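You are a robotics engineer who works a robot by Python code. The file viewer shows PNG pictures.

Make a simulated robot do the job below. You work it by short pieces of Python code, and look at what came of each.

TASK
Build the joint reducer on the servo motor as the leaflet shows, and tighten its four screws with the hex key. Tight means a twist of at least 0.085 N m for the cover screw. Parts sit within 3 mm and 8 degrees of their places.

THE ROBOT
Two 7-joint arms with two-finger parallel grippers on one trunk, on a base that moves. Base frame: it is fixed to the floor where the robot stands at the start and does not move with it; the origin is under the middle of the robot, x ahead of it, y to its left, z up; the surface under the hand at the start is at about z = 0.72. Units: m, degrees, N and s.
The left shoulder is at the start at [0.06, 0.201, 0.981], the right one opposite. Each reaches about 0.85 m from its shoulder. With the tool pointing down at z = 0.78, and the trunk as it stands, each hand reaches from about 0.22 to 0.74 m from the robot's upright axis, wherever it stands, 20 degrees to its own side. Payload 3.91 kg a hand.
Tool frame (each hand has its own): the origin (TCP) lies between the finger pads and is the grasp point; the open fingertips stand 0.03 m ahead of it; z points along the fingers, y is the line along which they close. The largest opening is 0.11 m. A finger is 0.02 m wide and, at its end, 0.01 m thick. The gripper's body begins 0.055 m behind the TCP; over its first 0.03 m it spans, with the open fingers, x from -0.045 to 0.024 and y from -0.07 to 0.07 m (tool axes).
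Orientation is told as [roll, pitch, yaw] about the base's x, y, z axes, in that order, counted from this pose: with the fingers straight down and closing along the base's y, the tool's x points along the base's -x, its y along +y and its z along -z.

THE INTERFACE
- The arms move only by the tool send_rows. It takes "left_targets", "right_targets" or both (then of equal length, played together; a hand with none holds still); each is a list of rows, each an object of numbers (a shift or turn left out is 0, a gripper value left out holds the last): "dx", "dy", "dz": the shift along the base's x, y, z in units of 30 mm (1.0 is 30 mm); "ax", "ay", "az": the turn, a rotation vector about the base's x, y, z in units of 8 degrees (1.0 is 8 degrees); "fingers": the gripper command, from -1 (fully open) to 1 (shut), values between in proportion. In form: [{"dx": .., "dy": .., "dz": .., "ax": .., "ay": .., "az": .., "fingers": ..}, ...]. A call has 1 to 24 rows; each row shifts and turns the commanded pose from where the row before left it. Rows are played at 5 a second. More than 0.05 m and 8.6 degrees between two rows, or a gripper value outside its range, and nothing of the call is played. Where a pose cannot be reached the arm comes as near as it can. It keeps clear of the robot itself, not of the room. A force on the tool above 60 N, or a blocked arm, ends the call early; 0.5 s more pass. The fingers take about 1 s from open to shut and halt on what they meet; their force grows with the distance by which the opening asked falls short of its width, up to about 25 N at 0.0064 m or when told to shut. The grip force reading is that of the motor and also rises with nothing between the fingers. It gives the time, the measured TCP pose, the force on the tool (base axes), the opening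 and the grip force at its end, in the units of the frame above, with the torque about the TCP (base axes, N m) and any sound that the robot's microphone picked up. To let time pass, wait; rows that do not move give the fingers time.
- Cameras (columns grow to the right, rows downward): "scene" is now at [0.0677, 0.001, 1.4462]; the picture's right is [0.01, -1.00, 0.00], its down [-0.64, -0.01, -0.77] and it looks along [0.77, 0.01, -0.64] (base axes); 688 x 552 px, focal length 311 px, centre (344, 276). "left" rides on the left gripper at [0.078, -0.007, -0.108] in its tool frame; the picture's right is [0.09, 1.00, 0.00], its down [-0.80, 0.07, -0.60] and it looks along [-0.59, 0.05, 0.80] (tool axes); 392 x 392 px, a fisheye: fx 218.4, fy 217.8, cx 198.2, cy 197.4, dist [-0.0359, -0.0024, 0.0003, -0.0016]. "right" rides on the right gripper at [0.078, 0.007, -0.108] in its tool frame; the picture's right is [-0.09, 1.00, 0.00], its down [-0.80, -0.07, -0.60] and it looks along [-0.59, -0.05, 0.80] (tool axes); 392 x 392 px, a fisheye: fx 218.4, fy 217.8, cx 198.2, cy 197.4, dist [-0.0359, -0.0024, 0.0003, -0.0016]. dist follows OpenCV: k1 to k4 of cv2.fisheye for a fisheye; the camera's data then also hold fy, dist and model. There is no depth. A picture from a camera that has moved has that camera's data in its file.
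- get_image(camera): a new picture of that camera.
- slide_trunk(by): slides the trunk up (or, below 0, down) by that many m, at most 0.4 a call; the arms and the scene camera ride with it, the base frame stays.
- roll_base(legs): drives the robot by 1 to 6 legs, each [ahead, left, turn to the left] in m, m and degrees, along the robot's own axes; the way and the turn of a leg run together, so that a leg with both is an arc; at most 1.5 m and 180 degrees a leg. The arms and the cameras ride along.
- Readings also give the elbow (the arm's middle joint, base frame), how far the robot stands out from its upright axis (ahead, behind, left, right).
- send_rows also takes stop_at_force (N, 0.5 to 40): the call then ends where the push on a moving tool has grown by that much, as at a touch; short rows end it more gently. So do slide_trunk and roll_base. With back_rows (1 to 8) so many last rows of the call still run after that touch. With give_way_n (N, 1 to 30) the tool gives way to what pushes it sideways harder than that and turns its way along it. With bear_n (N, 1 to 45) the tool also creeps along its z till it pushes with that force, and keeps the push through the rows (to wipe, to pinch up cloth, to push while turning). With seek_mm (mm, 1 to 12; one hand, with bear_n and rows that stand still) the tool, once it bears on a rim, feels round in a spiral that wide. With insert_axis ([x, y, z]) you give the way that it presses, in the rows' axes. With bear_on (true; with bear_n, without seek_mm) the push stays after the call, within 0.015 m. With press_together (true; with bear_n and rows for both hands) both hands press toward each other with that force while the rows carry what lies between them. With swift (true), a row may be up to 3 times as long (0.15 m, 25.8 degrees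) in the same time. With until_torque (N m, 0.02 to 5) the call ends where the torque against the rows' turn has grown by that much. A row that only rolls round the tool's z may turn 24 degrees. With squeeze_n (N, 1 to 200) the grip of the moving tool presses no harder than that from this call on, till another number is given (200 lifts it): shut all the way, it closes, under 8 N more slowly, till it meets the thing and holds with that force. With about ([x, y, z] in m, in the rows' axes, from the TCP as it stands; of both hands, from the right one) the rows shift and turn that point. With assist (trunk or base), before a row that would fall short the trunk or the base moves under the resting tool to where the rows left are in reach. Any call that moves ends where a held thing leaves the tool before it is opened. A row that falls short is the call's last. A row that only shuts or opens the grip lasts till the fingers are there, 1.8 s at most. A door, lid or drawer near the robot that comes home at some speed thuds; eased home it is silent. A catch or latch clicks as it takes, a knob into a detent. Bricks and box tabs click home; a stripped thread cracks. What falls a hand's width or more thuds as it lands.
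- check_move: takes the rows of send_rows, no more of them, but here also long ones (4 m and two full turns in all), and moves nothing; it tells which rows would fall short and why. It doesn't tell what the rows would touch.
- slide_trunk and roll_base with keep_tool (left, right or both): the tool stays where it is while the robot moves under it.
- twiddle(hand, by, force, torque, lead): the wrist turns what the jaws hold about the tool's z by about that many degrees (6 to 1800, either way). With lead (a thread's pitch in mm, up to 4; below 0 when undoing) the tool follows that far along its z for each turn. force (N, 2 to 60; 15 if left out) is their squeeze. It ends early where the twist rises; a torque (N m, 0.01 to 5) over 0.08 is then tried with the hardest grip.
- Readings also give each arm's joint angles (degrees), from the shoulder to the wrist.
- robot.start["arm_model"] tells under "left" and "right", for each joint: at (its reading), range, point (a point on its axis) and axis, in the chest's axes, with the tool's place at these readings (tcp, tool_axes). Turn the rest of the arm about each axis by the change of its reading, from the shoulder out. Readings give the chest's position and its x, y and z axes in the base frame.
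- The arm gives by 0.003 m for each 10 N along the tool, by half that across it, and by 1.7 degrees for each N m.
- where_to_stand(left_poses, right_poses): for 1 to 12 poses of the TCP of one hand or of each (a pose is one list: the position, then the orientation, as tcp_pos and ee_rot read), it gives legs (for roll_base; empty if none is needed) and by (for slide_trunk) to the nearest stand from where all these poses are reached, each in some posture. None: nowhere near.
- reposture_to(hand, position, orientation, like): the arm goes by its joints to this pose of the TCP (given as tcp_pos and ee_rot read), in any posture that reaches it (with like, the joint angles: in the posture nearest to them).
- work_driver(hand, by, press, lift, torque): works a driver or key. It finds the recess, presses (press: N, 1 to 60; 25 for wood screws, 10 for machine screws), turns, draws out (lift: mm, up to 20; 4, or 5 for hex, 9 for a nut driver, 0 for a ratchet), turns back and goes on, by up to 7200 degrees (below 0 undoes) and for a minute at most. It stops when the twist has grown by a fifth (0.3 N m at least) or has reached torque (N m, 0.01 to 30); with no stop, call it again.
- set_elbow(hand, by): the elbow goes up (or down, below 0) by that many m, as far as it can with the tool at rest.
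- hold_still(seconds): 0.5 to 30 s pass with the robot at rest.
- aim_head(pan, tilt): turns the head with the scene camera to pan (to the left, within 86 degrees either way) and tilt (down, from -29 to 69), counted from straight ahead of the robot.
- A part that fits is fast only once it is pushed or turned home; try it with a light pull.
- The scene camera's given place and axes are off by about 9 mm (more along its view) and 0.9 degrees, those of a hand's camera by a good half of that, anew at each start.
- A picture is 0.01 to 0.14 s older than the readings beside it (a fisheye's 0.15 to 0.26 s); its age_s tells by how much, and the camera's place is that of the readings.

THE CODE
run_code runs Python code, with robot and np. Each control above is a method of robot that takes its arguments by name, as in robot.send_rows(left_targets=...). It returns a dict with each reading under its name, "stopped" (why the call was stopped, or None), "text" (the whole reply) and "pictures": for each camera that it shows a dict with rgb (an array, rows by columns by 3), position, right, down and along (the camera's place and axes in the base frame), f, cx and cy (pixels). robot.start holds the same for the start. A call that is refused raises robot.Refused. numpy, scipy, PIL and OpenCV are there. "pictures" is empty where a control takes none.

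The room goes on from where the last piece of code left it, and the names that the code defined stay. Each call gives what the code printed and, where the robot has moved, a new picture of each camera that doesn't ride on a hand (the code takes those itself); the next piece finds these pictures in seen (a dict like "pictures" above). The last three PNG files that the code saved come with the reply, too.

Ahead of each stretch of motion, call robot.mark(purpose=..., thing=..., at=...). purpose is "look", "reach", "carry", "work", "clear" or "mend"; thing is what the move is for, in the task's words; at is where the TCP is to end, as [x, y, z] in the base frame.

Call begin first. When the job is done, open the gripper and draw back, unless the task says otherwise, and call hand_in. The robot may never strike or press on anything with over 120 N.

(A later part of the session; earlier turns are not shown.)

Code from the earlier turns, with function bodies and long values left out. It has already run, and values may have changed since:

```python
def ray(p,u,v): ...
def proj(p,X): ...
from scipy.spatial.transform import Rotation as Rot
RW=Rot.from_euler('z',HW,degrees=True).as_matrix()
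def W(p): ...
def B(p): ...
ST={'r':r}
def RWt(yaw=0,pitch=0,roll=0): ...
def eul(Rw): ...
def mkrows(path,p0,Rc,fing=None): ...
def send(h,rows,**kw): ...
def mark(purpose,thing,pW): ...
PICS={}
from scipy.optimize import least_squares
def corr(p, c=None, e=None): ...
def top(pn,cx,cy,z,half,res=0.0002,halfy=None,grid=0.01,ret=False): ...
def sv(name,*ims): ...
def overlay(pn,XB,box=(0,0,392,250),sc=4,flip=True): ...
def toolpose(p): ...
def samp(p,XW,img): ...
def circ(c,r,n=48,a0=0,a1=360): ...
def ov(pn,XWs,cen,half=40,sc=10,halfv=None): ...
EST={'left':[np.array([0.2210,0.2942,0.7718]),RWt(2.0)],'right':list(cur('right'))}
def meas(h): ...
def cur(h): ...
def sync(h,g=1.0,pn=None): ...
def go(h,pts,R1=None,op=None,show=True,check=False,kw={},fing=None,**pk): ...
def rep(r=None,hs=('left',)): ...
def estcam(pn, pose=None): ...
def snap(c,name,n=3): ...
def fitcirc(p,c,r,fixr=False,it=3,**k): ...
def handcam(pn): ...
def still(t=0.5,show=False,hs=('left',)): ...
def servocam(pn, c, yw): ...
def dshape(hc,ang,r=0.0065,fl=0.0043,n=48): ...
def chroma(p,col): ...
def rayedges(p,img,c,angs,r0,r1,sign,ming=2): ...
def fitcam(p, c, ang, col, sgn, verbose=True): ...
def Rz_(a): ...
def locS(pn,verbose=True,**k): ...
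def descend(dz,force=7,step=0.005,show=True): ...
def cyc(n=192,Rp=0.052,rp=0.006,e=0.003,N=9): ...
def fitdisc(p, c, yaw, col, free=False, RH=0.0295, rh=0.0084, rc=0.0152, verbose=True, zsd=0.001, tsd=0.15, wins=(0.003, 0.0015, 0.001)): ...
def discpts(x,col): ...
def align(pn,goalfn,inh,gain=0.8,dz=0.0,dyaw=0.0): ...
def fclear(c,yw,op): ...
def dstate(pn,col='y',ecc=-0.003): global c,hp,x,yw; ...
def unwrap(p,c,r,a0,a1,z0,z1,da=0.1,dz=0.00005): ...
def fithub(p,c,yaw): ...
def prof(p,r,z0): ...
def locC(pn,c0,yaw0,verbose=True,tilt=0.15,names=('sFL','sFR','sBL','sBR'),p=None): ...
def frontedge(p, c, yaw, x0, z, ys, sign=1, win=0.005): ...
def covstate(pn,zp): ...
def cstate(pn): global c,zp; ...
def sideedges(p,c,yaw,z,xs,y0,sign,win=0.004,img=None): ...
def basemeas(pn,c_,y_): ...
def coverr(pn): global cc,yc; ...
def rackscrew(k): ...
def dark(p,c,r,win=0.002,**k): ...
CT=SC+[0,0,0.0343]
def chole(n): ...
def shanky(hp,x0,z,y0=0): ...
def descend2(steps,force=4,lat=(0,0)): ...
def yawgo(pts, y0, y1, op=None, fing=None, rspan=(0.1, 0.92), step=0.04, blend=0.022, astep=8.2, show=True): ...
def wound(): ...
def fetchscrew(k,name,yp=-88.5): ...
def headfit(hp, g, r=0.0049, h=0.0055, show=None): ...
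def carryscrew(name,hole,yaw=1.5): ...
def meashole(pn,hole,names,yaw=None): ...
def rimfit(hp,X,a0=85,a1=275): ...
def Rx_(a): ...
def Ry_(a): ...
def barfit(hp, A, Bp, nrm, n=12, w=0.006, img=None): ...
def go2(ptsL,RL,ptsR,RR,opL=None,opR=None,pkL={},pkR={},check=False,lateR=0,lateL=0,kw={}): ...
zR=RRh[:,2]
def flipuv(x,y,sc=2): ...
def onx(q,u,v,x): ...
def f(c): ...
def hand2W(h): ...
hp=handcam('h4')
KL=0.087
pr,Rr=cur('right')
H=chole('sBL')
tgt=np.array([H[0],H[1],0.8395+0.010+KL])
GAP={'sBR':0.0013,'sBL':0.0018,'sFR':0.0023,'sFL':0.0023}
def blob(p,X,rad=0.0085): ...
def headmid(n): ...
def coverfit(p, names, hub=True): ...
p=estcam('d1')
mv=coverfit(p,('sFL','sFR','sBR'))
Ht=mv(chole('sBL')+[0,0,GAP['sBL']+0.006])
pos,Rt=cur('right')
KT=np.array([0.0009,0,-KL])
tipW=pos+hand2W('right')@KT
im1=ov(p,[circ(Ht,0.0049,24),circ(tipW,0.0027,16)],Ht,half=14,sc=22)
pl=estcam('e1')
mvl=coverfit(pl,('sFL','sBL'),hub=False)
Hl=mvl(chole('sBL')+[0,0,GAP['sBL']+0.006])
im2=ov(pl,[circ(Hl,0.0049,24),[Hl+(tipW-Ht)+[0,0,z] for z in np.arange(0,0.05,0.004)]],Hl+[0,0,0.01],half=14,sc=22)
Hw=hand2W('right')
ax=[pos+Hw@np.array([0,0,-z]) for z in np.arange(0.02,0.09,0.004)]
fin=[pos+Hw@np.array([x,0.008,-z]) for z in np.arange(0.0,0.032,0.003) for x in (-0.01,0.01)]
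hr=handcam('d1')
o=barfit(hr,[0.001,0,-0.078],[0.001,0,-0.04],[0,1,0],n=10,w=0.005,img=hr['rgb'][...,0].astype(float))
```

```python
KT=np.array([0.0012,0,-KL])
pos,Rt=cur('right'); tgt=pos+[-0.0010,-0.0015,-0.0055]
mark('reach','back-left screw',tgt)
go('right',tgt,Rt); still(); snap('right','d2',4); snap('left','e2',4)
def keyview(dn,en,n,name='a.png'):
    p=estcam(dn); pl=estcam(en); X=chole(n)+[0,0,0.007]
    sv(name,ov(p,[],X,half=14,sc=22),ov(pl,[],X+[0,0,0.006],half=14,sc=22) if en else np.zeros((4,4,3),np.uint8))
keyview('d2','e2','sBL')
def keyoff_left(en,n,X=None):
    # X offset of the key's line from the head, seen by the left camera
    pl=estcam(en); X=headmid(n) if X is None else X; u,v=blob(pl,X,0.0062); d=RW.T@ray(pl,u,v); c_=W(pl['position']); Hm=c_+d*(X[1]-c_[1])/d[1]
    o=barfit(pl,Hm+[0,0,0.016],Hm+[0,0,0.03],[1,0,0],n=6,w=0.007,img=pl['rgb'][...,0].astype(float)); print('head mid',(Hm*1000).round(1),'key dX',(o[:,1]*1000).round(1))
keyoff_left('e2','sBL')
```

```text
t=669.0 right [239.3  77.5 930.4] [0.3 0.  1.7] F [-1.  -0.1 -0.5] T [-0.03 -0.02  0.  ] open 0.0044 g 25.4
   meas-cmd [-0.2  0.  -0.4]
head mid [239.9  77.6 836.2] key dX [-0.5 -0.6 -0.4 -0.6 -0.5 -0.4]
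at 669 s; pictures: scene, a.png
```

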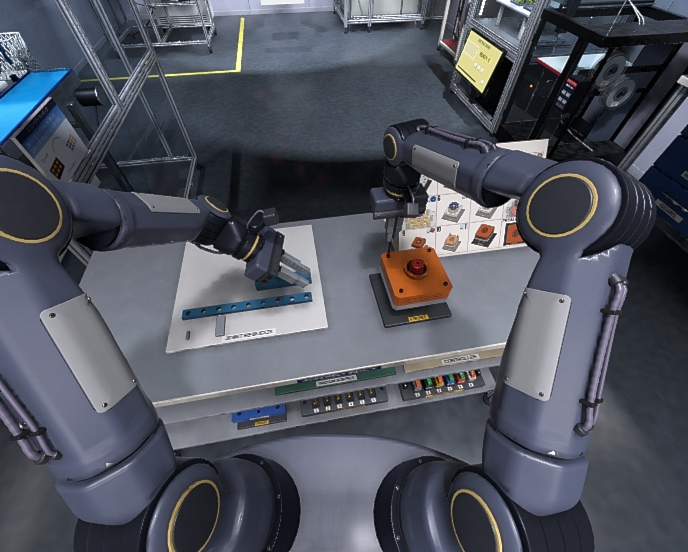

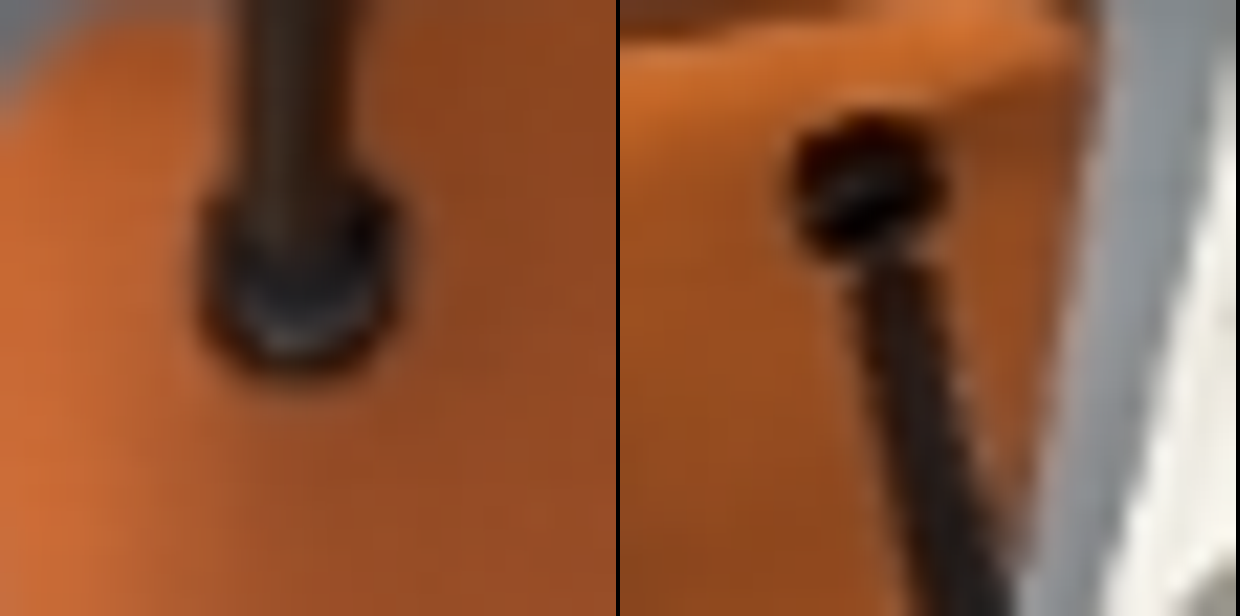

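```python
PICS['dref']=dict(PICS['d2']); P_BL=meas('right')[0].copy()
mark('work','back-left screw',cur('right')[0]+[0,0,-0.011])
r=robot.work_driver(hand='right',by=1440,press=10,lift=5,torque=0.15); ST['r']=r; rep(r,('right',)); print(r['right_joint angles'])
sync('right'); still(); snap('right','d3',4); snap('left','e3',4)
keyview('d3','e3','sBL')
hr=handcam('d3'); sv('b.png',ov(hr,[[np.array([0.0012,0,z]) for z in np.arange(0.003,-0.09,-0.005)]],[0,0,-0.035],half=50,sc=8),overlay('d3',None,box=(0,0,392,392),sc=2))
```

```text
STOPPED: the bit has found no recess
t=713.6 right [240.2  78.6 924.9] [  -1.1    0.5 -172. ] F [-0.5  0.6  6.7] T [0.04 0.06 0.07] open 0.0044 g 25.0
  >> turned: 0.0 | stopped: the bit has found no recess
[6.1, 51.8, 39.5, 66.6, -47.9, 82.1, -162.4]
at 714 s; pictures: scene, a.png, b.png
```

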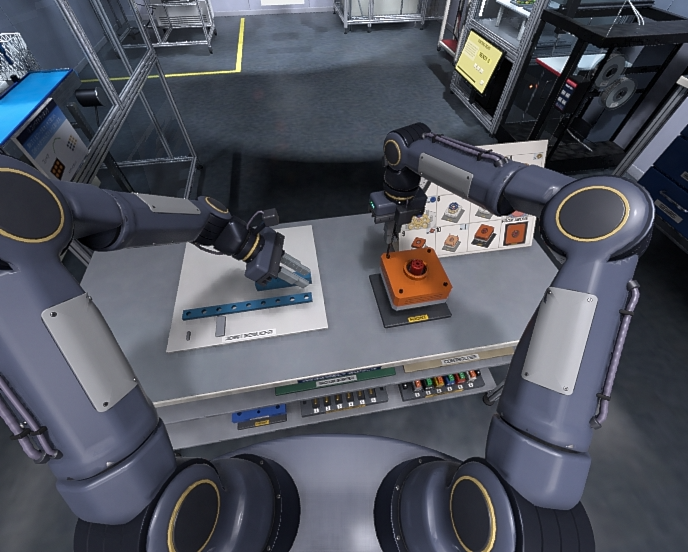

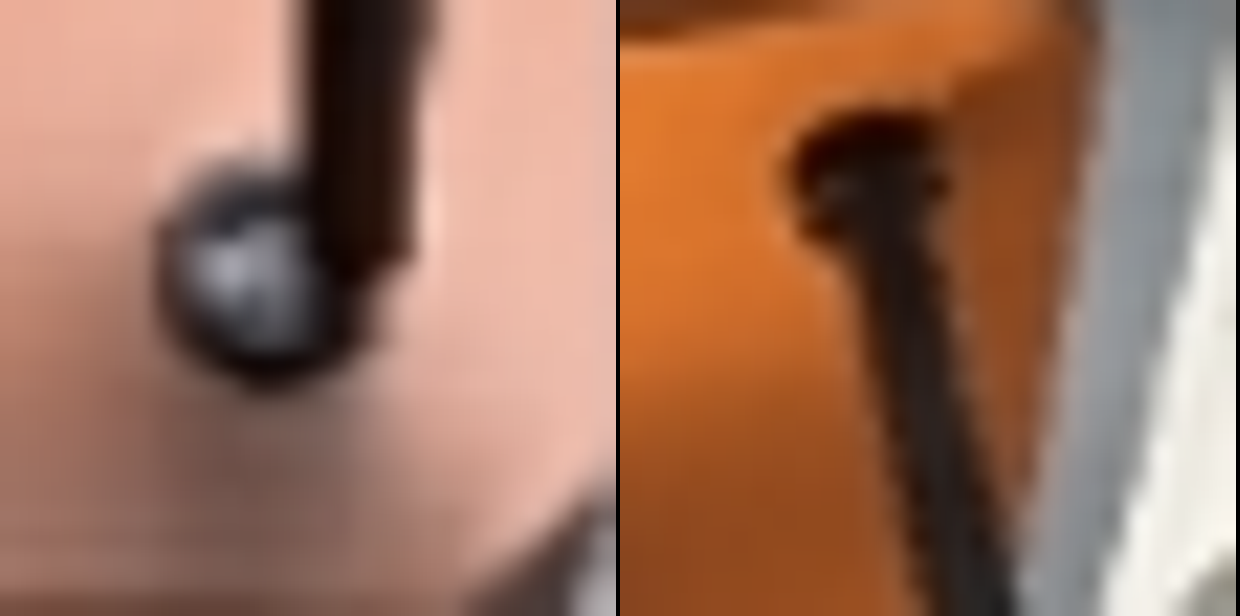

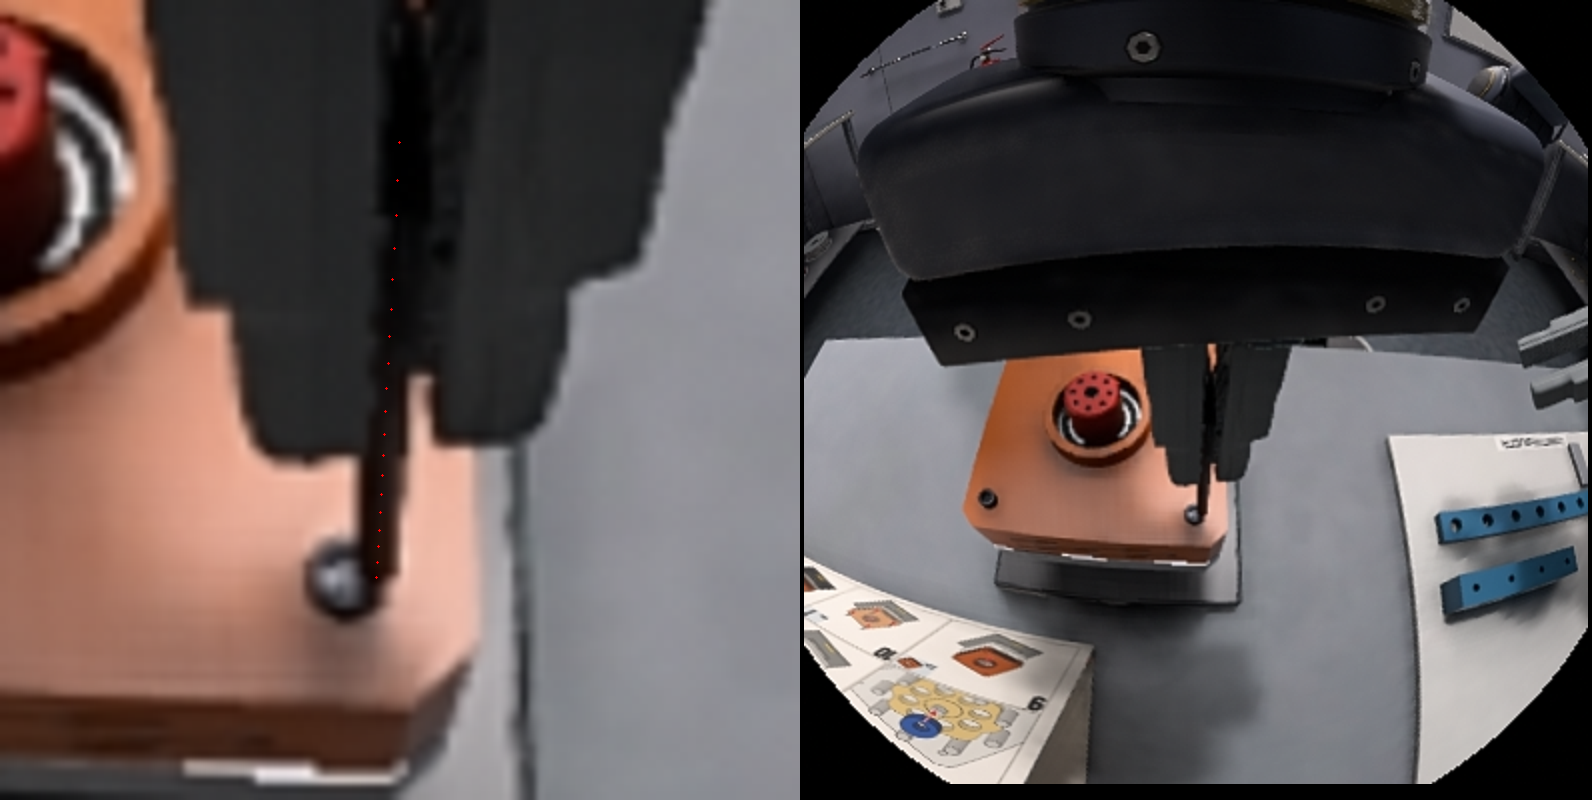

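```python
YR=[-172.0]
def roll_free(dy):
    # pure roll about the tool's z, clear of the screw
    pr,Rr=cur('right'); n=int(np.ceil(abs(dy)/22+0.8)); w=np.ones(n); w[0]=0.6; w[-1]=0.5; a=np.cumsum(w)/w.sum()*dy
    return [(pr,Rz_(x)@Rr) for x in a]
def runR(path,**kw):
    pr,Rr=cur('right'); r=send('right',mkrows(path,pr,Rr),**kw); EST['right']=[path[-1][0].copy(),path[-1][1].copy()]; return r
def headin(pn,ztop,g=(0.0012,0),r=0.0046,h=0.005,show=False):
    hr=handcam(pn); img=hr['rgb'][...,0].astype(float); X=np.array([g[0],g[1],ztop-h]); best=[]
    for dx in np.arange(-0.005,0.0051,0.0005):
        for dy in np.arange(-0.005,0.0051,0.0005):
            c_=X+[dx,dy,0]; best.append((np.mean(samp(hr,circ(c_,r+0.0009,14,85,290),img)-samp(hr,circ(c_,r-0.0009,14,85,290),img)),dx,dy))
    _,dx,dy=max(best); X=X+[dx,dy,0]
    for _ in range(2):
        o=fitcirc(hr,X,r,fixr=True,img=img,n=24,a0=90,a1=280,win=0.0012); X=o[0]
    return X+[0,0,h],o[2]
print('ref',headin('dref',-KL-0.0053),'contact',headin('d3',-KL))
pr,Rr=cur('right'); mark('mend','hex key',pr+[0,0,0.005])
up=pr+[0.0005,-0.0012,0.0055]
path=[(pr+[0,0,0.004],Rr),(up,RWt(YR[0]))]
EST0=cur('right'); EST['right']=[up,RWt(YR[0])]; path+=roll_free(135-YR[0]); EST['right']=list(EST0)
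r=runR(path); YR[0]=135.0; still(); rep(None,('right',)); print(ST['r']['right_joint angles'],(meas('right')[0]-cur('right')[0])*1000)
snap('right','d4',4); snap('left','e4',4); sync('right',0.5); sync('right',0.5,'d4'); PICS['d4']['est']=cur('right')
keyview('d4','e4','sBL'); keyoff_left('e4','sBL')
print(headin('d4',0.8382-cur('right')[0][2]),cur('right')[0])
```

```text
ref (array([ 0.00175378, -0.00076134, -0.0923    ]), 0.07195857045741239) contact (array([ 0.00216632,  0.00329064, -0.087     ]), 0.1161076419393027)
t=716.5 right [239.5  76.6 926.8] [-1.00e-01  0.00e+00 -1.53e+02] F [-1.  -0.3  0.4] T [ 0.01 -0.01 -0.01] open 0.0044 g 25.1
[17.1, 68.5, 77.0, 65.9, -79.2, 101.8, -172.2] [-1.22252555 -0.75139869 -3.6       ]
head mid [240.2  77.6 836. ] key dX [-0.7 -0.6 -0.6 -0.7 -0.6 -0.5]
(array([ 0.00173103, -0.00065389, -0.08939105]), 0.11913520244117048) [0.24095088 0.07672391 0.92759105]
at 717 s; pictures: scene, a.png
```

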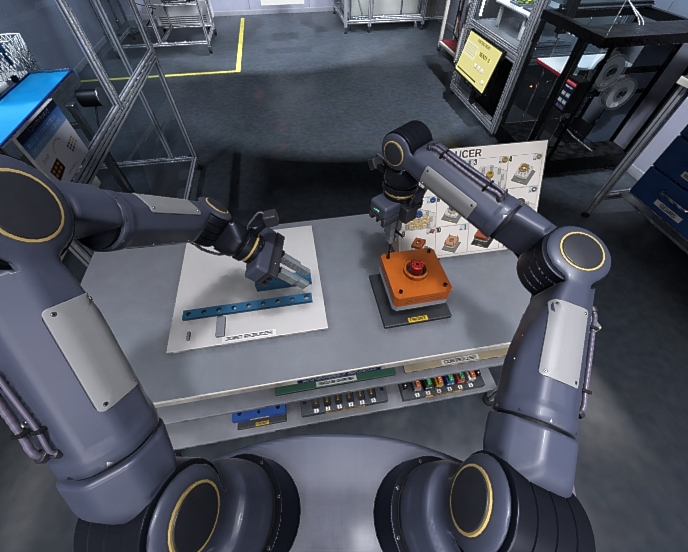

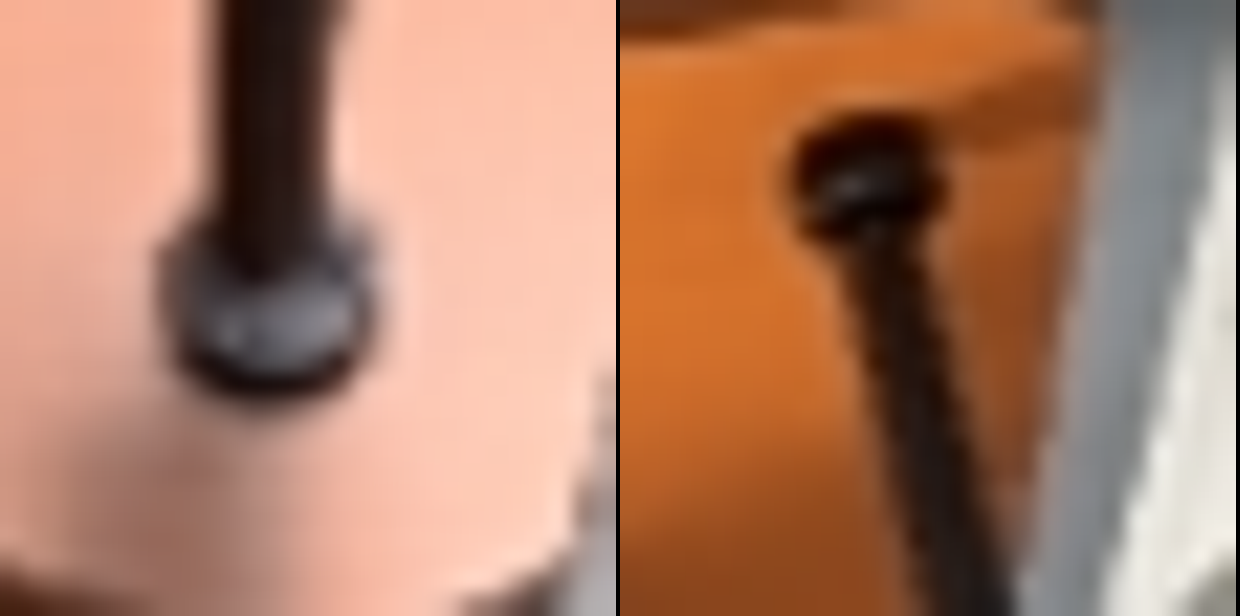

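```python
print(r['text']); still(); sync('right'); sync('right',0.5,'d4'); YR[0]=360+eul(cur('right')[1])[2]; print(YR,cur('right')[0],eul(cur('right')[1]))
PICS['d4']['est']=cur('right')
hr=handcam('d4'); Hh,res=headin('d4',0.8382-cur('right')[0][2]); print(Hh*1000,res)
sv('a.png',ov(hr,[circ(Hh,0.0046,24),circ(Hh-[0,0,0.005],0.0046,24),circ(KT,0.0027,16)],KT,half=12,sc=28),ov(hr,[],KT,half=12,sc=28))
hr=handcam('d3'); Hh3,res=headin('d3',-KL)
sv('b.png',ov(hr,[circ(Hh3,0.0046,24),circ(Hh3-[0,0,0.005],0.0046,24),circ(KT,0.0027,16)],KT,half=12,sc=28),ov(hr,[],KT,half=12,sc=28))
```

```text
clock: 716.0
left_tcp_pos: [0.8481, -0.023, 0.8971]
left_ee_rot: [0.3, 45.1, -114.7]
left_wrist_force: [-0.1, 0.1, 0.7]
left_wrist_torque: [0.01, 0.03, -0.03]
left_opening: 0.0234
left_grasp_force: 0.0
left_joint angles: [-3.0, 33.7, -7.4, 99.4, 36.5, 54.9, 63.2]
left_elbow: [0.9783, -0.2941, 1.2535]
right_tcp_pos: [0.8439, 0.2138, 0.9267]
right_ee_rot: [-0.1, 0.0, 12.1]
right_wrist_force: [0.6, 0.0, 0.1]
right_wrist_torque: [-0.01, -0.03, -0.02]
right_opening: 0.0044
right_grasp_force: 25.4
right_joint angles: [17.2, 68.5, 77.0, 65.9, -79.3, 101.9, -172.2]
right_elbow: [1.1336, 0.3174, 1.069]
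right hand out of reach, approached as far as the arm can: row 4 (row 4: joint 7 at its end (1 is at the shoulder); short by 0.0 m and 16.0 degrees)
right joints allow a turn about the tool's z of: [350.0, 0.0]
trunk travel left (down, up): [-0.427, 0.163]
robot x, y, heading: [1.3191, -0.1354, 155.4]
stands out: [0.673, 0.287, 0.351, 0.4]
chest position: [1.3188, -0.1338, 0.9843]
chest axes: [[-0.9085, 0.4179, -0.0026], [-0.4179, -0.9085, 0.0], [-0.0023, 0.001, 1.0]]
head pan, tilt: [-0.1, 52.1]
[np.float64(206.9236429237427)] [0.24064525 0.07653606 0.92669105] [-9.26233819e-02  4.76262458e-02 -1.53076357e+02]
[  1.41450134  -0.58530065 -88.49105499] 0.11759834729704366
at 717 s; pictures: scene, a.png, b.png
```

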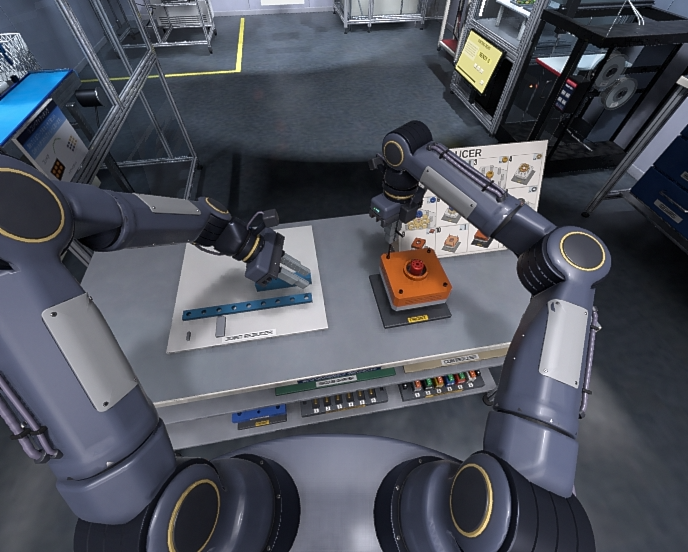

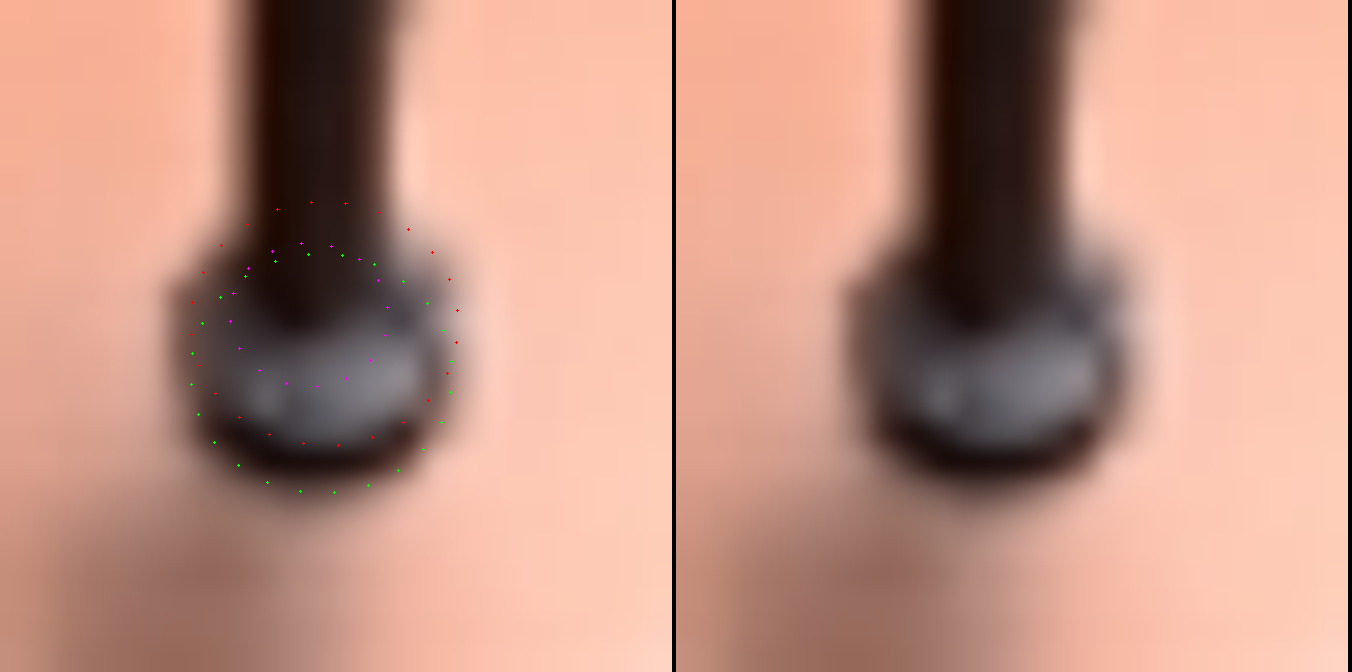

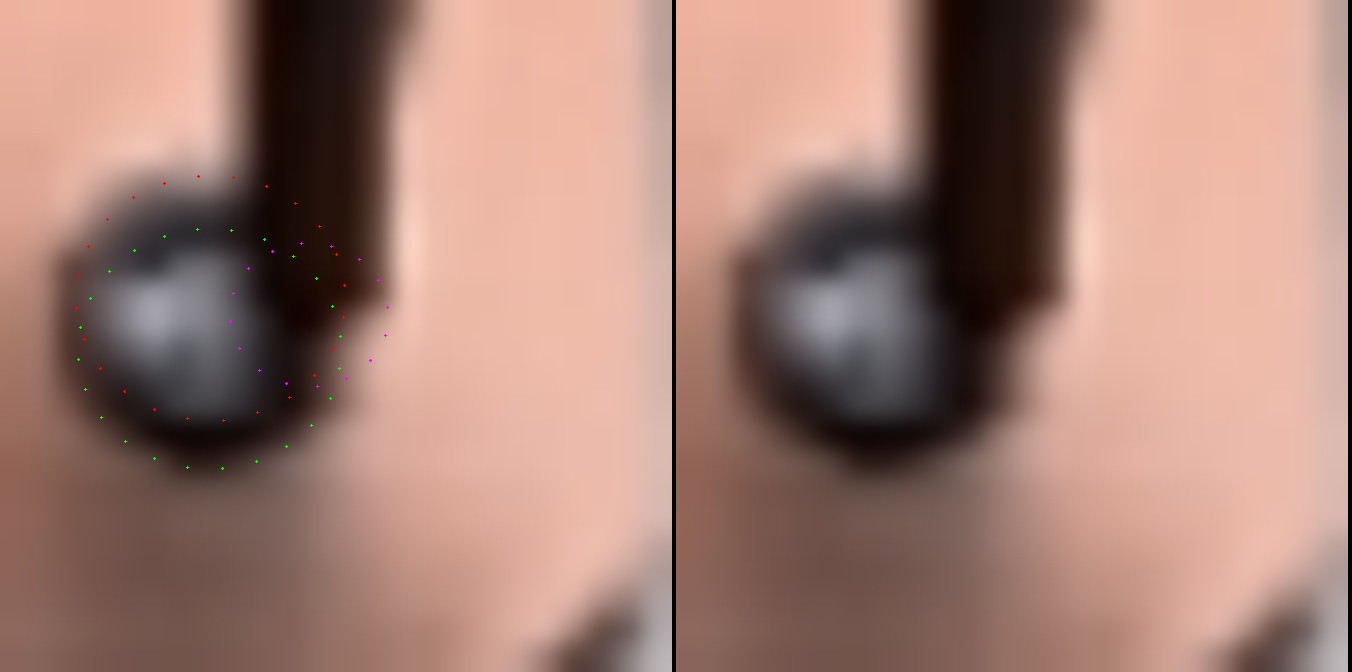

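```python
KT=np.array([0.0014,-0.0001,-KL]); KV=np.array([0.0017,-0.00015])   # key axis in the hand; where a centred head is seen
def tipnow(): p_,R_=cur('right'); return p_+hand2W('right')@KT
def keypose(tip,yaw): return (np.array(tip)-Rz_(yaw)@KT,RWt(yaw))
def keypath(dyaw,dtip=(0,0,0),rate=8.0):
    t0=tipnow(); n=max(1,int(np.ceil(abs(dyaw)/rate)))
    return [keypose(t0+np.array(dtip)*(i+1)/n,YR[0]+dyaw*(i+1)/n) for i in range(n)]
def keymove(dyaw,dtip=(0,0,0),rate=8.0,**kw):
    path=keypath(dyaw,dtip,rate); r=runR(path,**kw); YR[0]+=dyaw
    if r['stopped'] or 'out of reach' in r['text']:
        y=eul(meas('right')[1])[2]; YR[0]=y+360*round((10-r['right_joint angles'][6]-y)/360); print('yaw now',YR[0]); EST['right']=[meas('right')[0],RWt(YR[0])]
    rep(r,('right',)); print('   j',r['right_joint angles']); return r
ZH={'sBL':0.8382}
def look(n,pn='d4',show=True,left=True):
    still(); snap('right',pn,4); zt=ZH[n]-0.5*(meas('right')[0][2]+toolpose(pn)[0][2])
    Hh,res=headin(pn,zt); d=Rz_(YR[0])@np.array([*(Hh[:2]-KV),0]); print('head in hand',(Hh*1000).round(2),'res',round(res,2),'-> move',(d*1000).round(2))
    hr=handcam(pn); ims=[ov(hr,[circ(Hh,0.0046,24),circ(Hh-[0,0,0.005],0.0046,24)],KT,half=12,sc=24),ov(hr,[],KT,half=12,sc=24)]
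    if left:
        snap('left','e4',4); keyoff_left('e4',n); ims.append(ov(estcam('e4'),[],chole(n)+[0,0,0.012],half=12,sc=24))
    sv('a.png',*ims); return d
d=Rz_(YR[0])@np.array([-0.0001,-0.0004,0])
keymove(-42,d+[0,0,0.0005]); d=look('sBL')
```

```text
t=718.6 right [240.1  74.9 928.5] [  0.   -0.2 165. ] F [-0.4 -0.1 -0.9] T [ 0.02 -0.01 -0.02] open 0.0044 g 25.0
   j [16.6, 66.1, 73.6, 65.9, -75.9, 100.0, -130.8]
head in hand [  1.28  -1.33 -89.83] res 0.07 -> move [0.71 1.03 0.  ]
head mid [240.2  77.6 835.6] key dX [-1.8 -1.9 -1.8 -1.9 -1.7 -1.9]
at 719 s; pictures: scene, a.png
```

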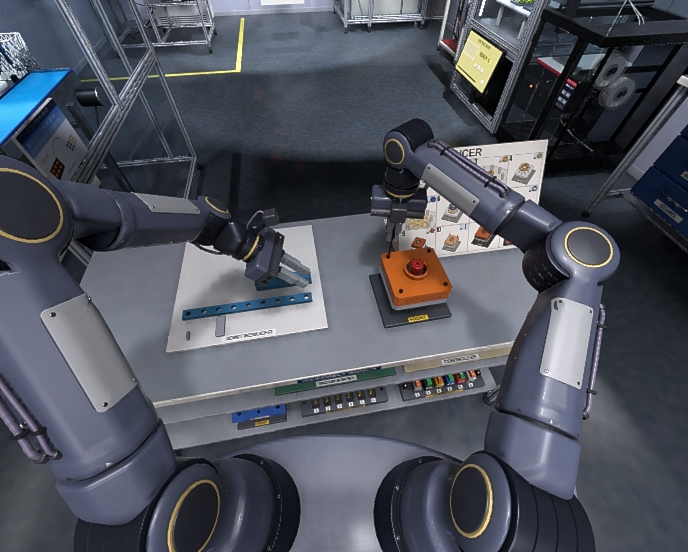

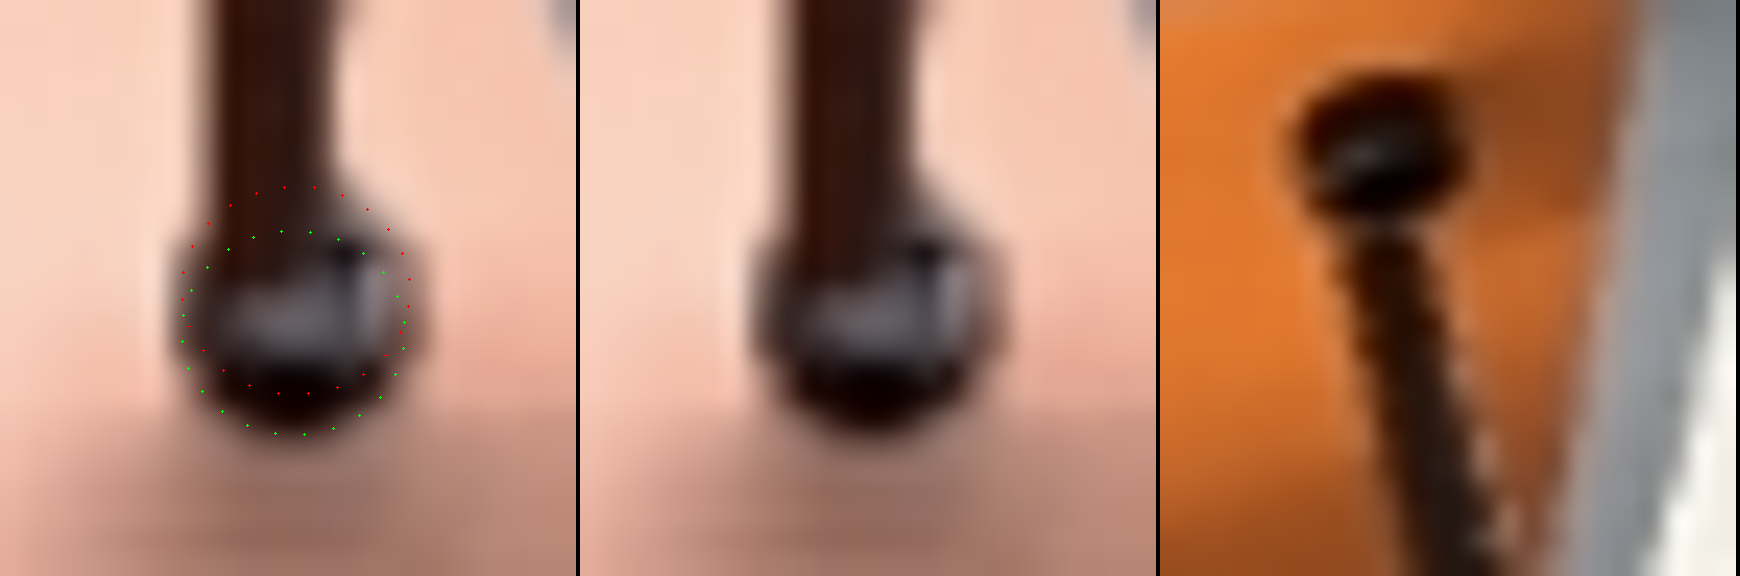

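```python
keymove(0,[0.0007,0.0008,-0.0012]); d=look('sBL')
```

```text
t=719.5 right [239.9  77.7 927.1] [ 0.000e+00 -1.000e-01  1.652e+02] F [-0.5  0.7  0.2] T [-0.01 -0.    0.01] open 0.0044 g 25.1
   j [16.5, 66.2, 73.5, 65.9, -76.0, 99.9, -130.9]
head in hand [  0.99  -0.1  -88.84] res 0.13 -> move [ 0.67 -0.24  0.  ]
head mid [240.2  77.6 835.7] key dX [-1.1 -1.4 -1.5 -1.3 -1.5 -1.3]
at 720 s; pictures: scene, a.png
```

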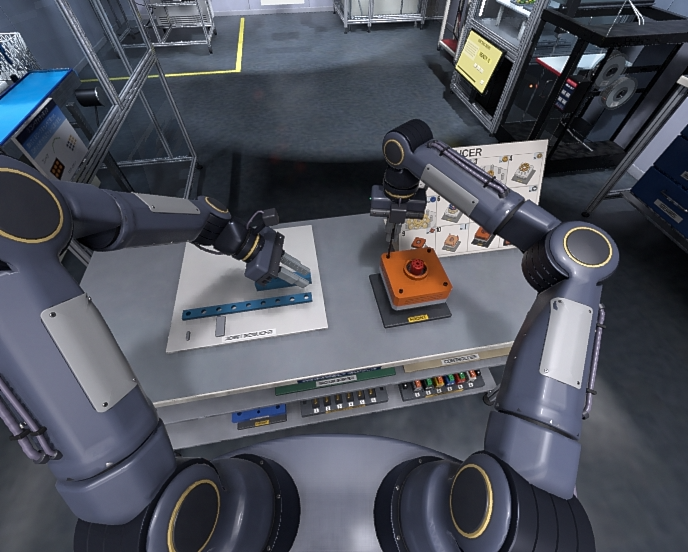

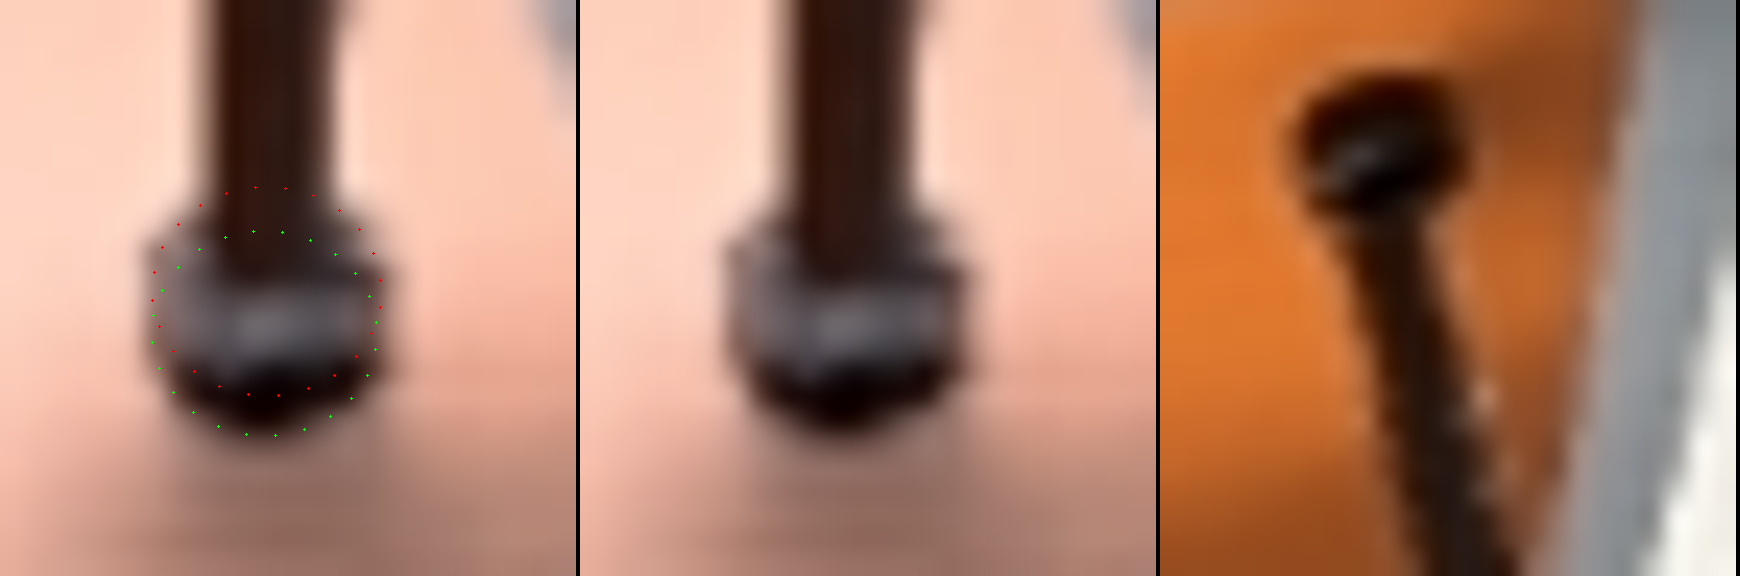

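```python
def keydown(steps,lat=(0,0),force=4):
    t0=tipnow(); path=[]; z=t0[2]
    for s_ in steps: z-=s_; path.append(keypose([t0[0]+lat[0],t0[1]+lat[1],z],YR[0]))
    r=runR(path,stop_at_force=force)
    if r['stopped']: EST['right'][0][2]=meas('right')[0][2]
    rep(r,('right',)); return r
mark('work','back-left screw',cur('right')[0]+[0,0,-0.005])
r=keydown([0.0003]+[0.001]*7,lat=(0.0007,-0.0001))
still(); snap('right','d5',4); snap('left','e5',4); hr=handcam('d5'); print(ST['r']['right_mean force'] if 'right_mean force' in ST['r'] else '')
print(headin('d5',ZH['sBL']-meas('right')[0][2])); keyoff_left('e5','sBL')
sv('a.png',ov(hr,[],KT,half=12,sc=24),ov(estcam('e5'),[],chole('sBL')+[0,0,0.012],half=12,sc=24))
```

```text
STOPPED: stopped in row 7 (right hand): the force on the tool changed by as much as was asked; the commanded pose now lies on the row's line, as far along as the tool got
t=722.0 right [240.8  78.4 922.8] [ 0.000e+00 -1.000e-01  1.652e+02] F [-0.2  0.8  0.2] T [0.02 0.04 0.  ] open 0.0044 g 24.9
  >> stopped in row 7 (right hand): the force on the tool changed by as much as was asked; the commanded pose now lies on the row's line, as far along as the tool got
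[0.4, -0.01, -0.25]
(array([ 0.00155741,  0.00032768, -0.0847    ]), 0.09833497007823544)
head mid [240.5  77.6 835.7] key dX [-0.7 -0.6 -0.6 -0.6 -0.6 -0.6]
at 723 s; pictures: scene, a.png
```

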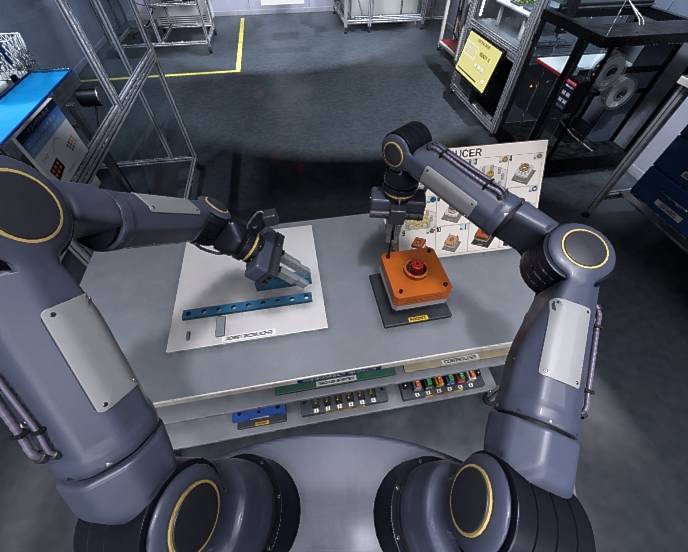

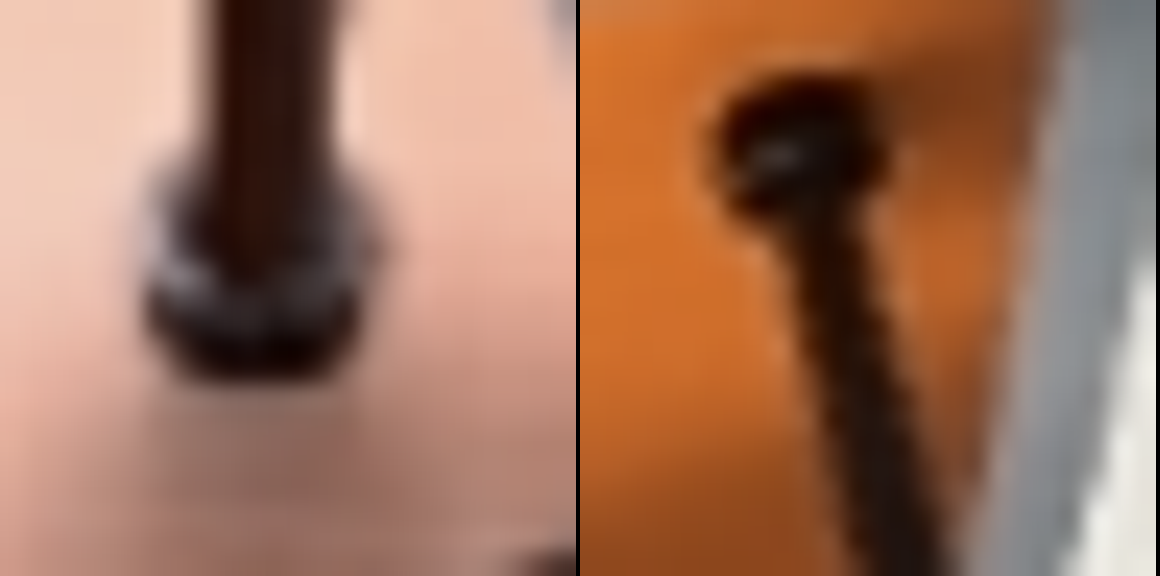

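```python
def keyturn(deg,rate=5.0,tq=0.12,press=6):
    y0=YR[0]; path=keypath(-deg,(0,0,0),rate); pr,Rr=cur('right')
    r=robot.send_rows(right_targets=mkrows(path,pr,Rr),bear_n=press,until_torque=tq); ST['r']=r
    tip0=tipnow()
    if r['stopped']:
        y=eul(meas('right')[1])[2]; YR[0]=y+360*round((y0-deg/2-y)/360)
    else: YR[0]=y0-deg
    EST['right']=list(keypose(tip0,YR[0])); EST['right'][0][2]=meas('right')[0][2]
    rep(r,('right',)); print('   turned',round(y0-YR[0],1),'j',r['right_joint angles']); return r
r=keyturn(120)
if not r['stopped']: r=keyturn(120)
snap('right','d5',4); snap('left','e5',4); hr=handcam('d5')
sv('a.png',ov(hr,[],KT,half=12,sc=24),ov(estcam('e5'),[],chole('sBL')+[0,0,0.012],half=12,sc=24))
```

```text
STOPPED: stopped in row 17 (right hand): the torque grew by the amount asked; the commanded pose is now the measured one
t=726.3 right [240.5  76.2 920.1] [ 0.3  0.2 90.9] F [ 0.7 -0.6 -0.7] T [-0.   -0.02  0.  ] open 0.0044 g 25.0
  >> stopped in row 17 (right hand): the torque grew by the amount asked; the commanded pose is now the measured one
   turned 74.0 j [14.7, 62.1, 64.1, 66.2, -68.6, 94.3, -58.2]
at 726 s; pictures: scene, a.png
```

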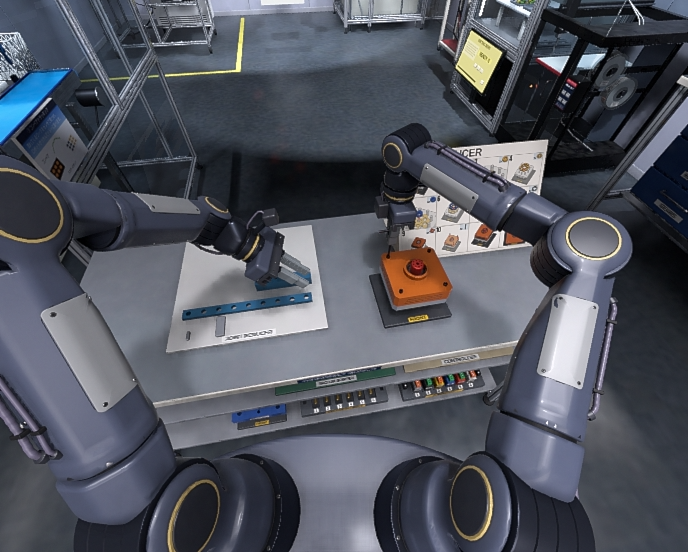

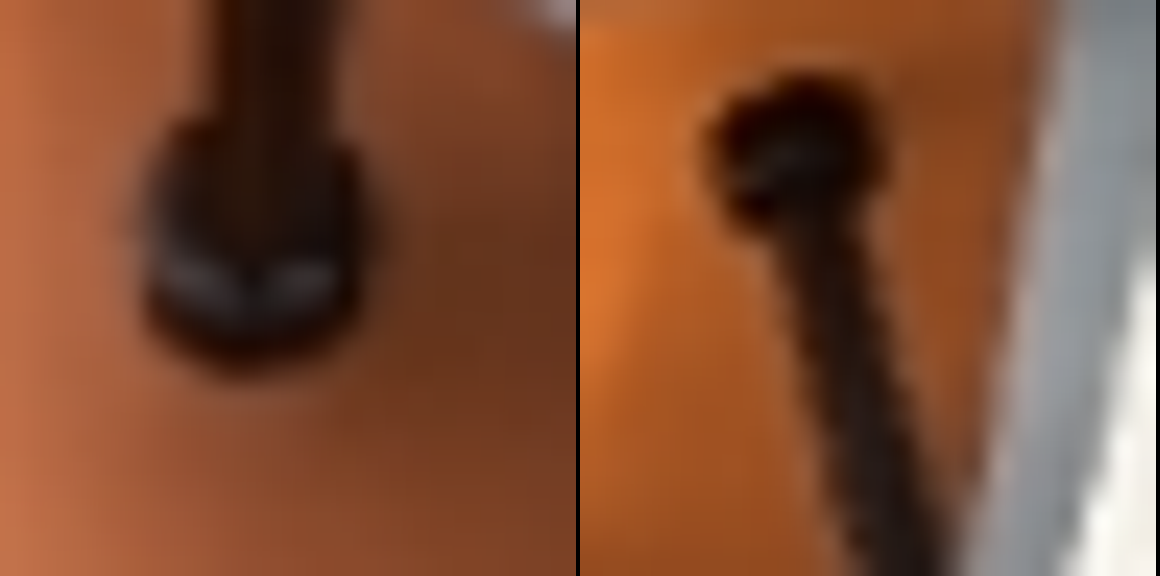

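```python
def tq(n=8):
    T=[];F=[]
    for _ in range(n):
        q=robot.get_image(camera='scene'); T.append(np.array(q['right_wrist_torque'])@RW); F.append(np.array(q['right_wrist_force'])@RW)
    T=np.array(T); ST['r']=q; print('Tz %.3f +- %.3f'%(T[:,2].mean(),T[:,2].std()/np.sqrt(n)),'T',T.mean(0).round(2),'F',np.mean(F,0).round(1),'yaw',eul(meas('right')[1])[2].round(1),'open',q['right_opening'],'t',q['clock']); return T[:,2].mean()
q=robot.get_image(camera='scene'); print([k for k in q.keys()])
```

```text
['stopped', 'text', 'taken', 'pictures']
at 726 s; pictures: none, as the robot has not moved
```

```python
def tq(n=4):
    T=[];F=[]
    for _ in range(n):
        q=still(); T.append(np.array(q['right_wrist_torque'])@RW); F.append(np.array(q['right_mean force'])@RW)
    T=np.array(T); print('Tz',T[:,2].round(2),'mean %.3f'%T[:,2].mean(),'T',T.mean(0).round(2),'F',np.mean(F,0).round(1),'yaw',eul(meas('right')[1])[2].round(1),'z',meas('right')[0][2].round(4),'open',q['right_opening']); return T[:,2].mean()
r=keymove(-4,[0,0,-0.0008],rate=2); tq()
```

```text
t=727.1 right [240.4  76.1 920. ] [ 0.3  0.3 87.2] F [-0.5 -1.2  2.6] T [-0.   -0.02  0.14] open 0.0044 g 25.1
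   j [14.6, 61.8, 63.5, 66.3, -68.2, 93.9, -54.5]
Tz [0.16 0.14 0.12 0.08] mean 0.125 T [-0.01 -0.03  0.12] F [-0.2 -0.3  2.4] yaw 87.1 z 0.92 open 0.0044
at 729 s; pictures: scene
```

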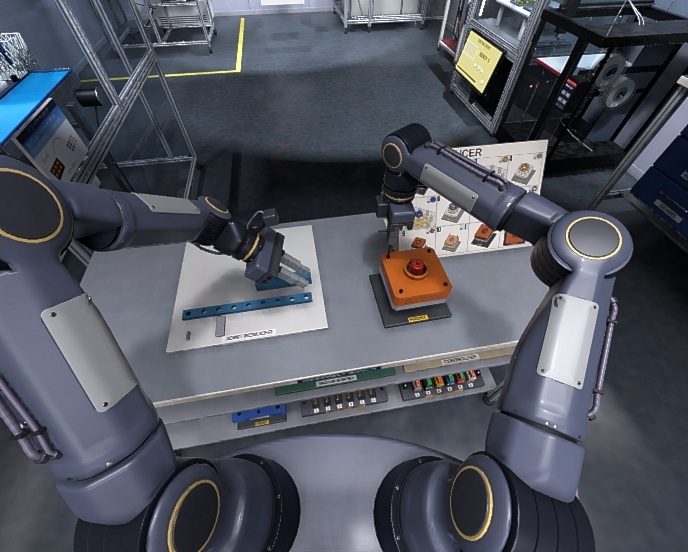

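```python
r=keymove(-2,[0,0,0],rate=2); tq(3)
snap('right','d6',5); snap('left','e6',5); keyoff_left('e6','sBL')
p=estcam('d6'); sv('a.png',overlay('d6',None,box=(0,0,392,392),sc=2),ov(handcam('d6'),[[np.array([0.0014,0,z]) for z in np.arange(0.003,-0.09,-0.005)]],[0,0,-0.045],half=39,sc=10))
```

```text
t=729.7 right [240.4  76.2 920. ] [ 0.3  0.  85.3] F [-0.9 -0.2  1.8] T [-0.05 -0.1   0.17] open 0.0044 g 24.9
   j [14.5, 61.7, 63.3, 66.3, -67.9, 93.7, -52.7]
Tz [0.15 0.1  0.12] mean 0.123 T [-0.01 -0.06  0.12] F [-0.2 -0.4  2.5] yaw 85.2 z 0.92 open 0.0044
head mid [240.2  77.6 835.9] key dX [-0.4 -0.2 -0.3 -0.2 -0.2 -0.1]
at 731 s; pictures: scene, a.png
```

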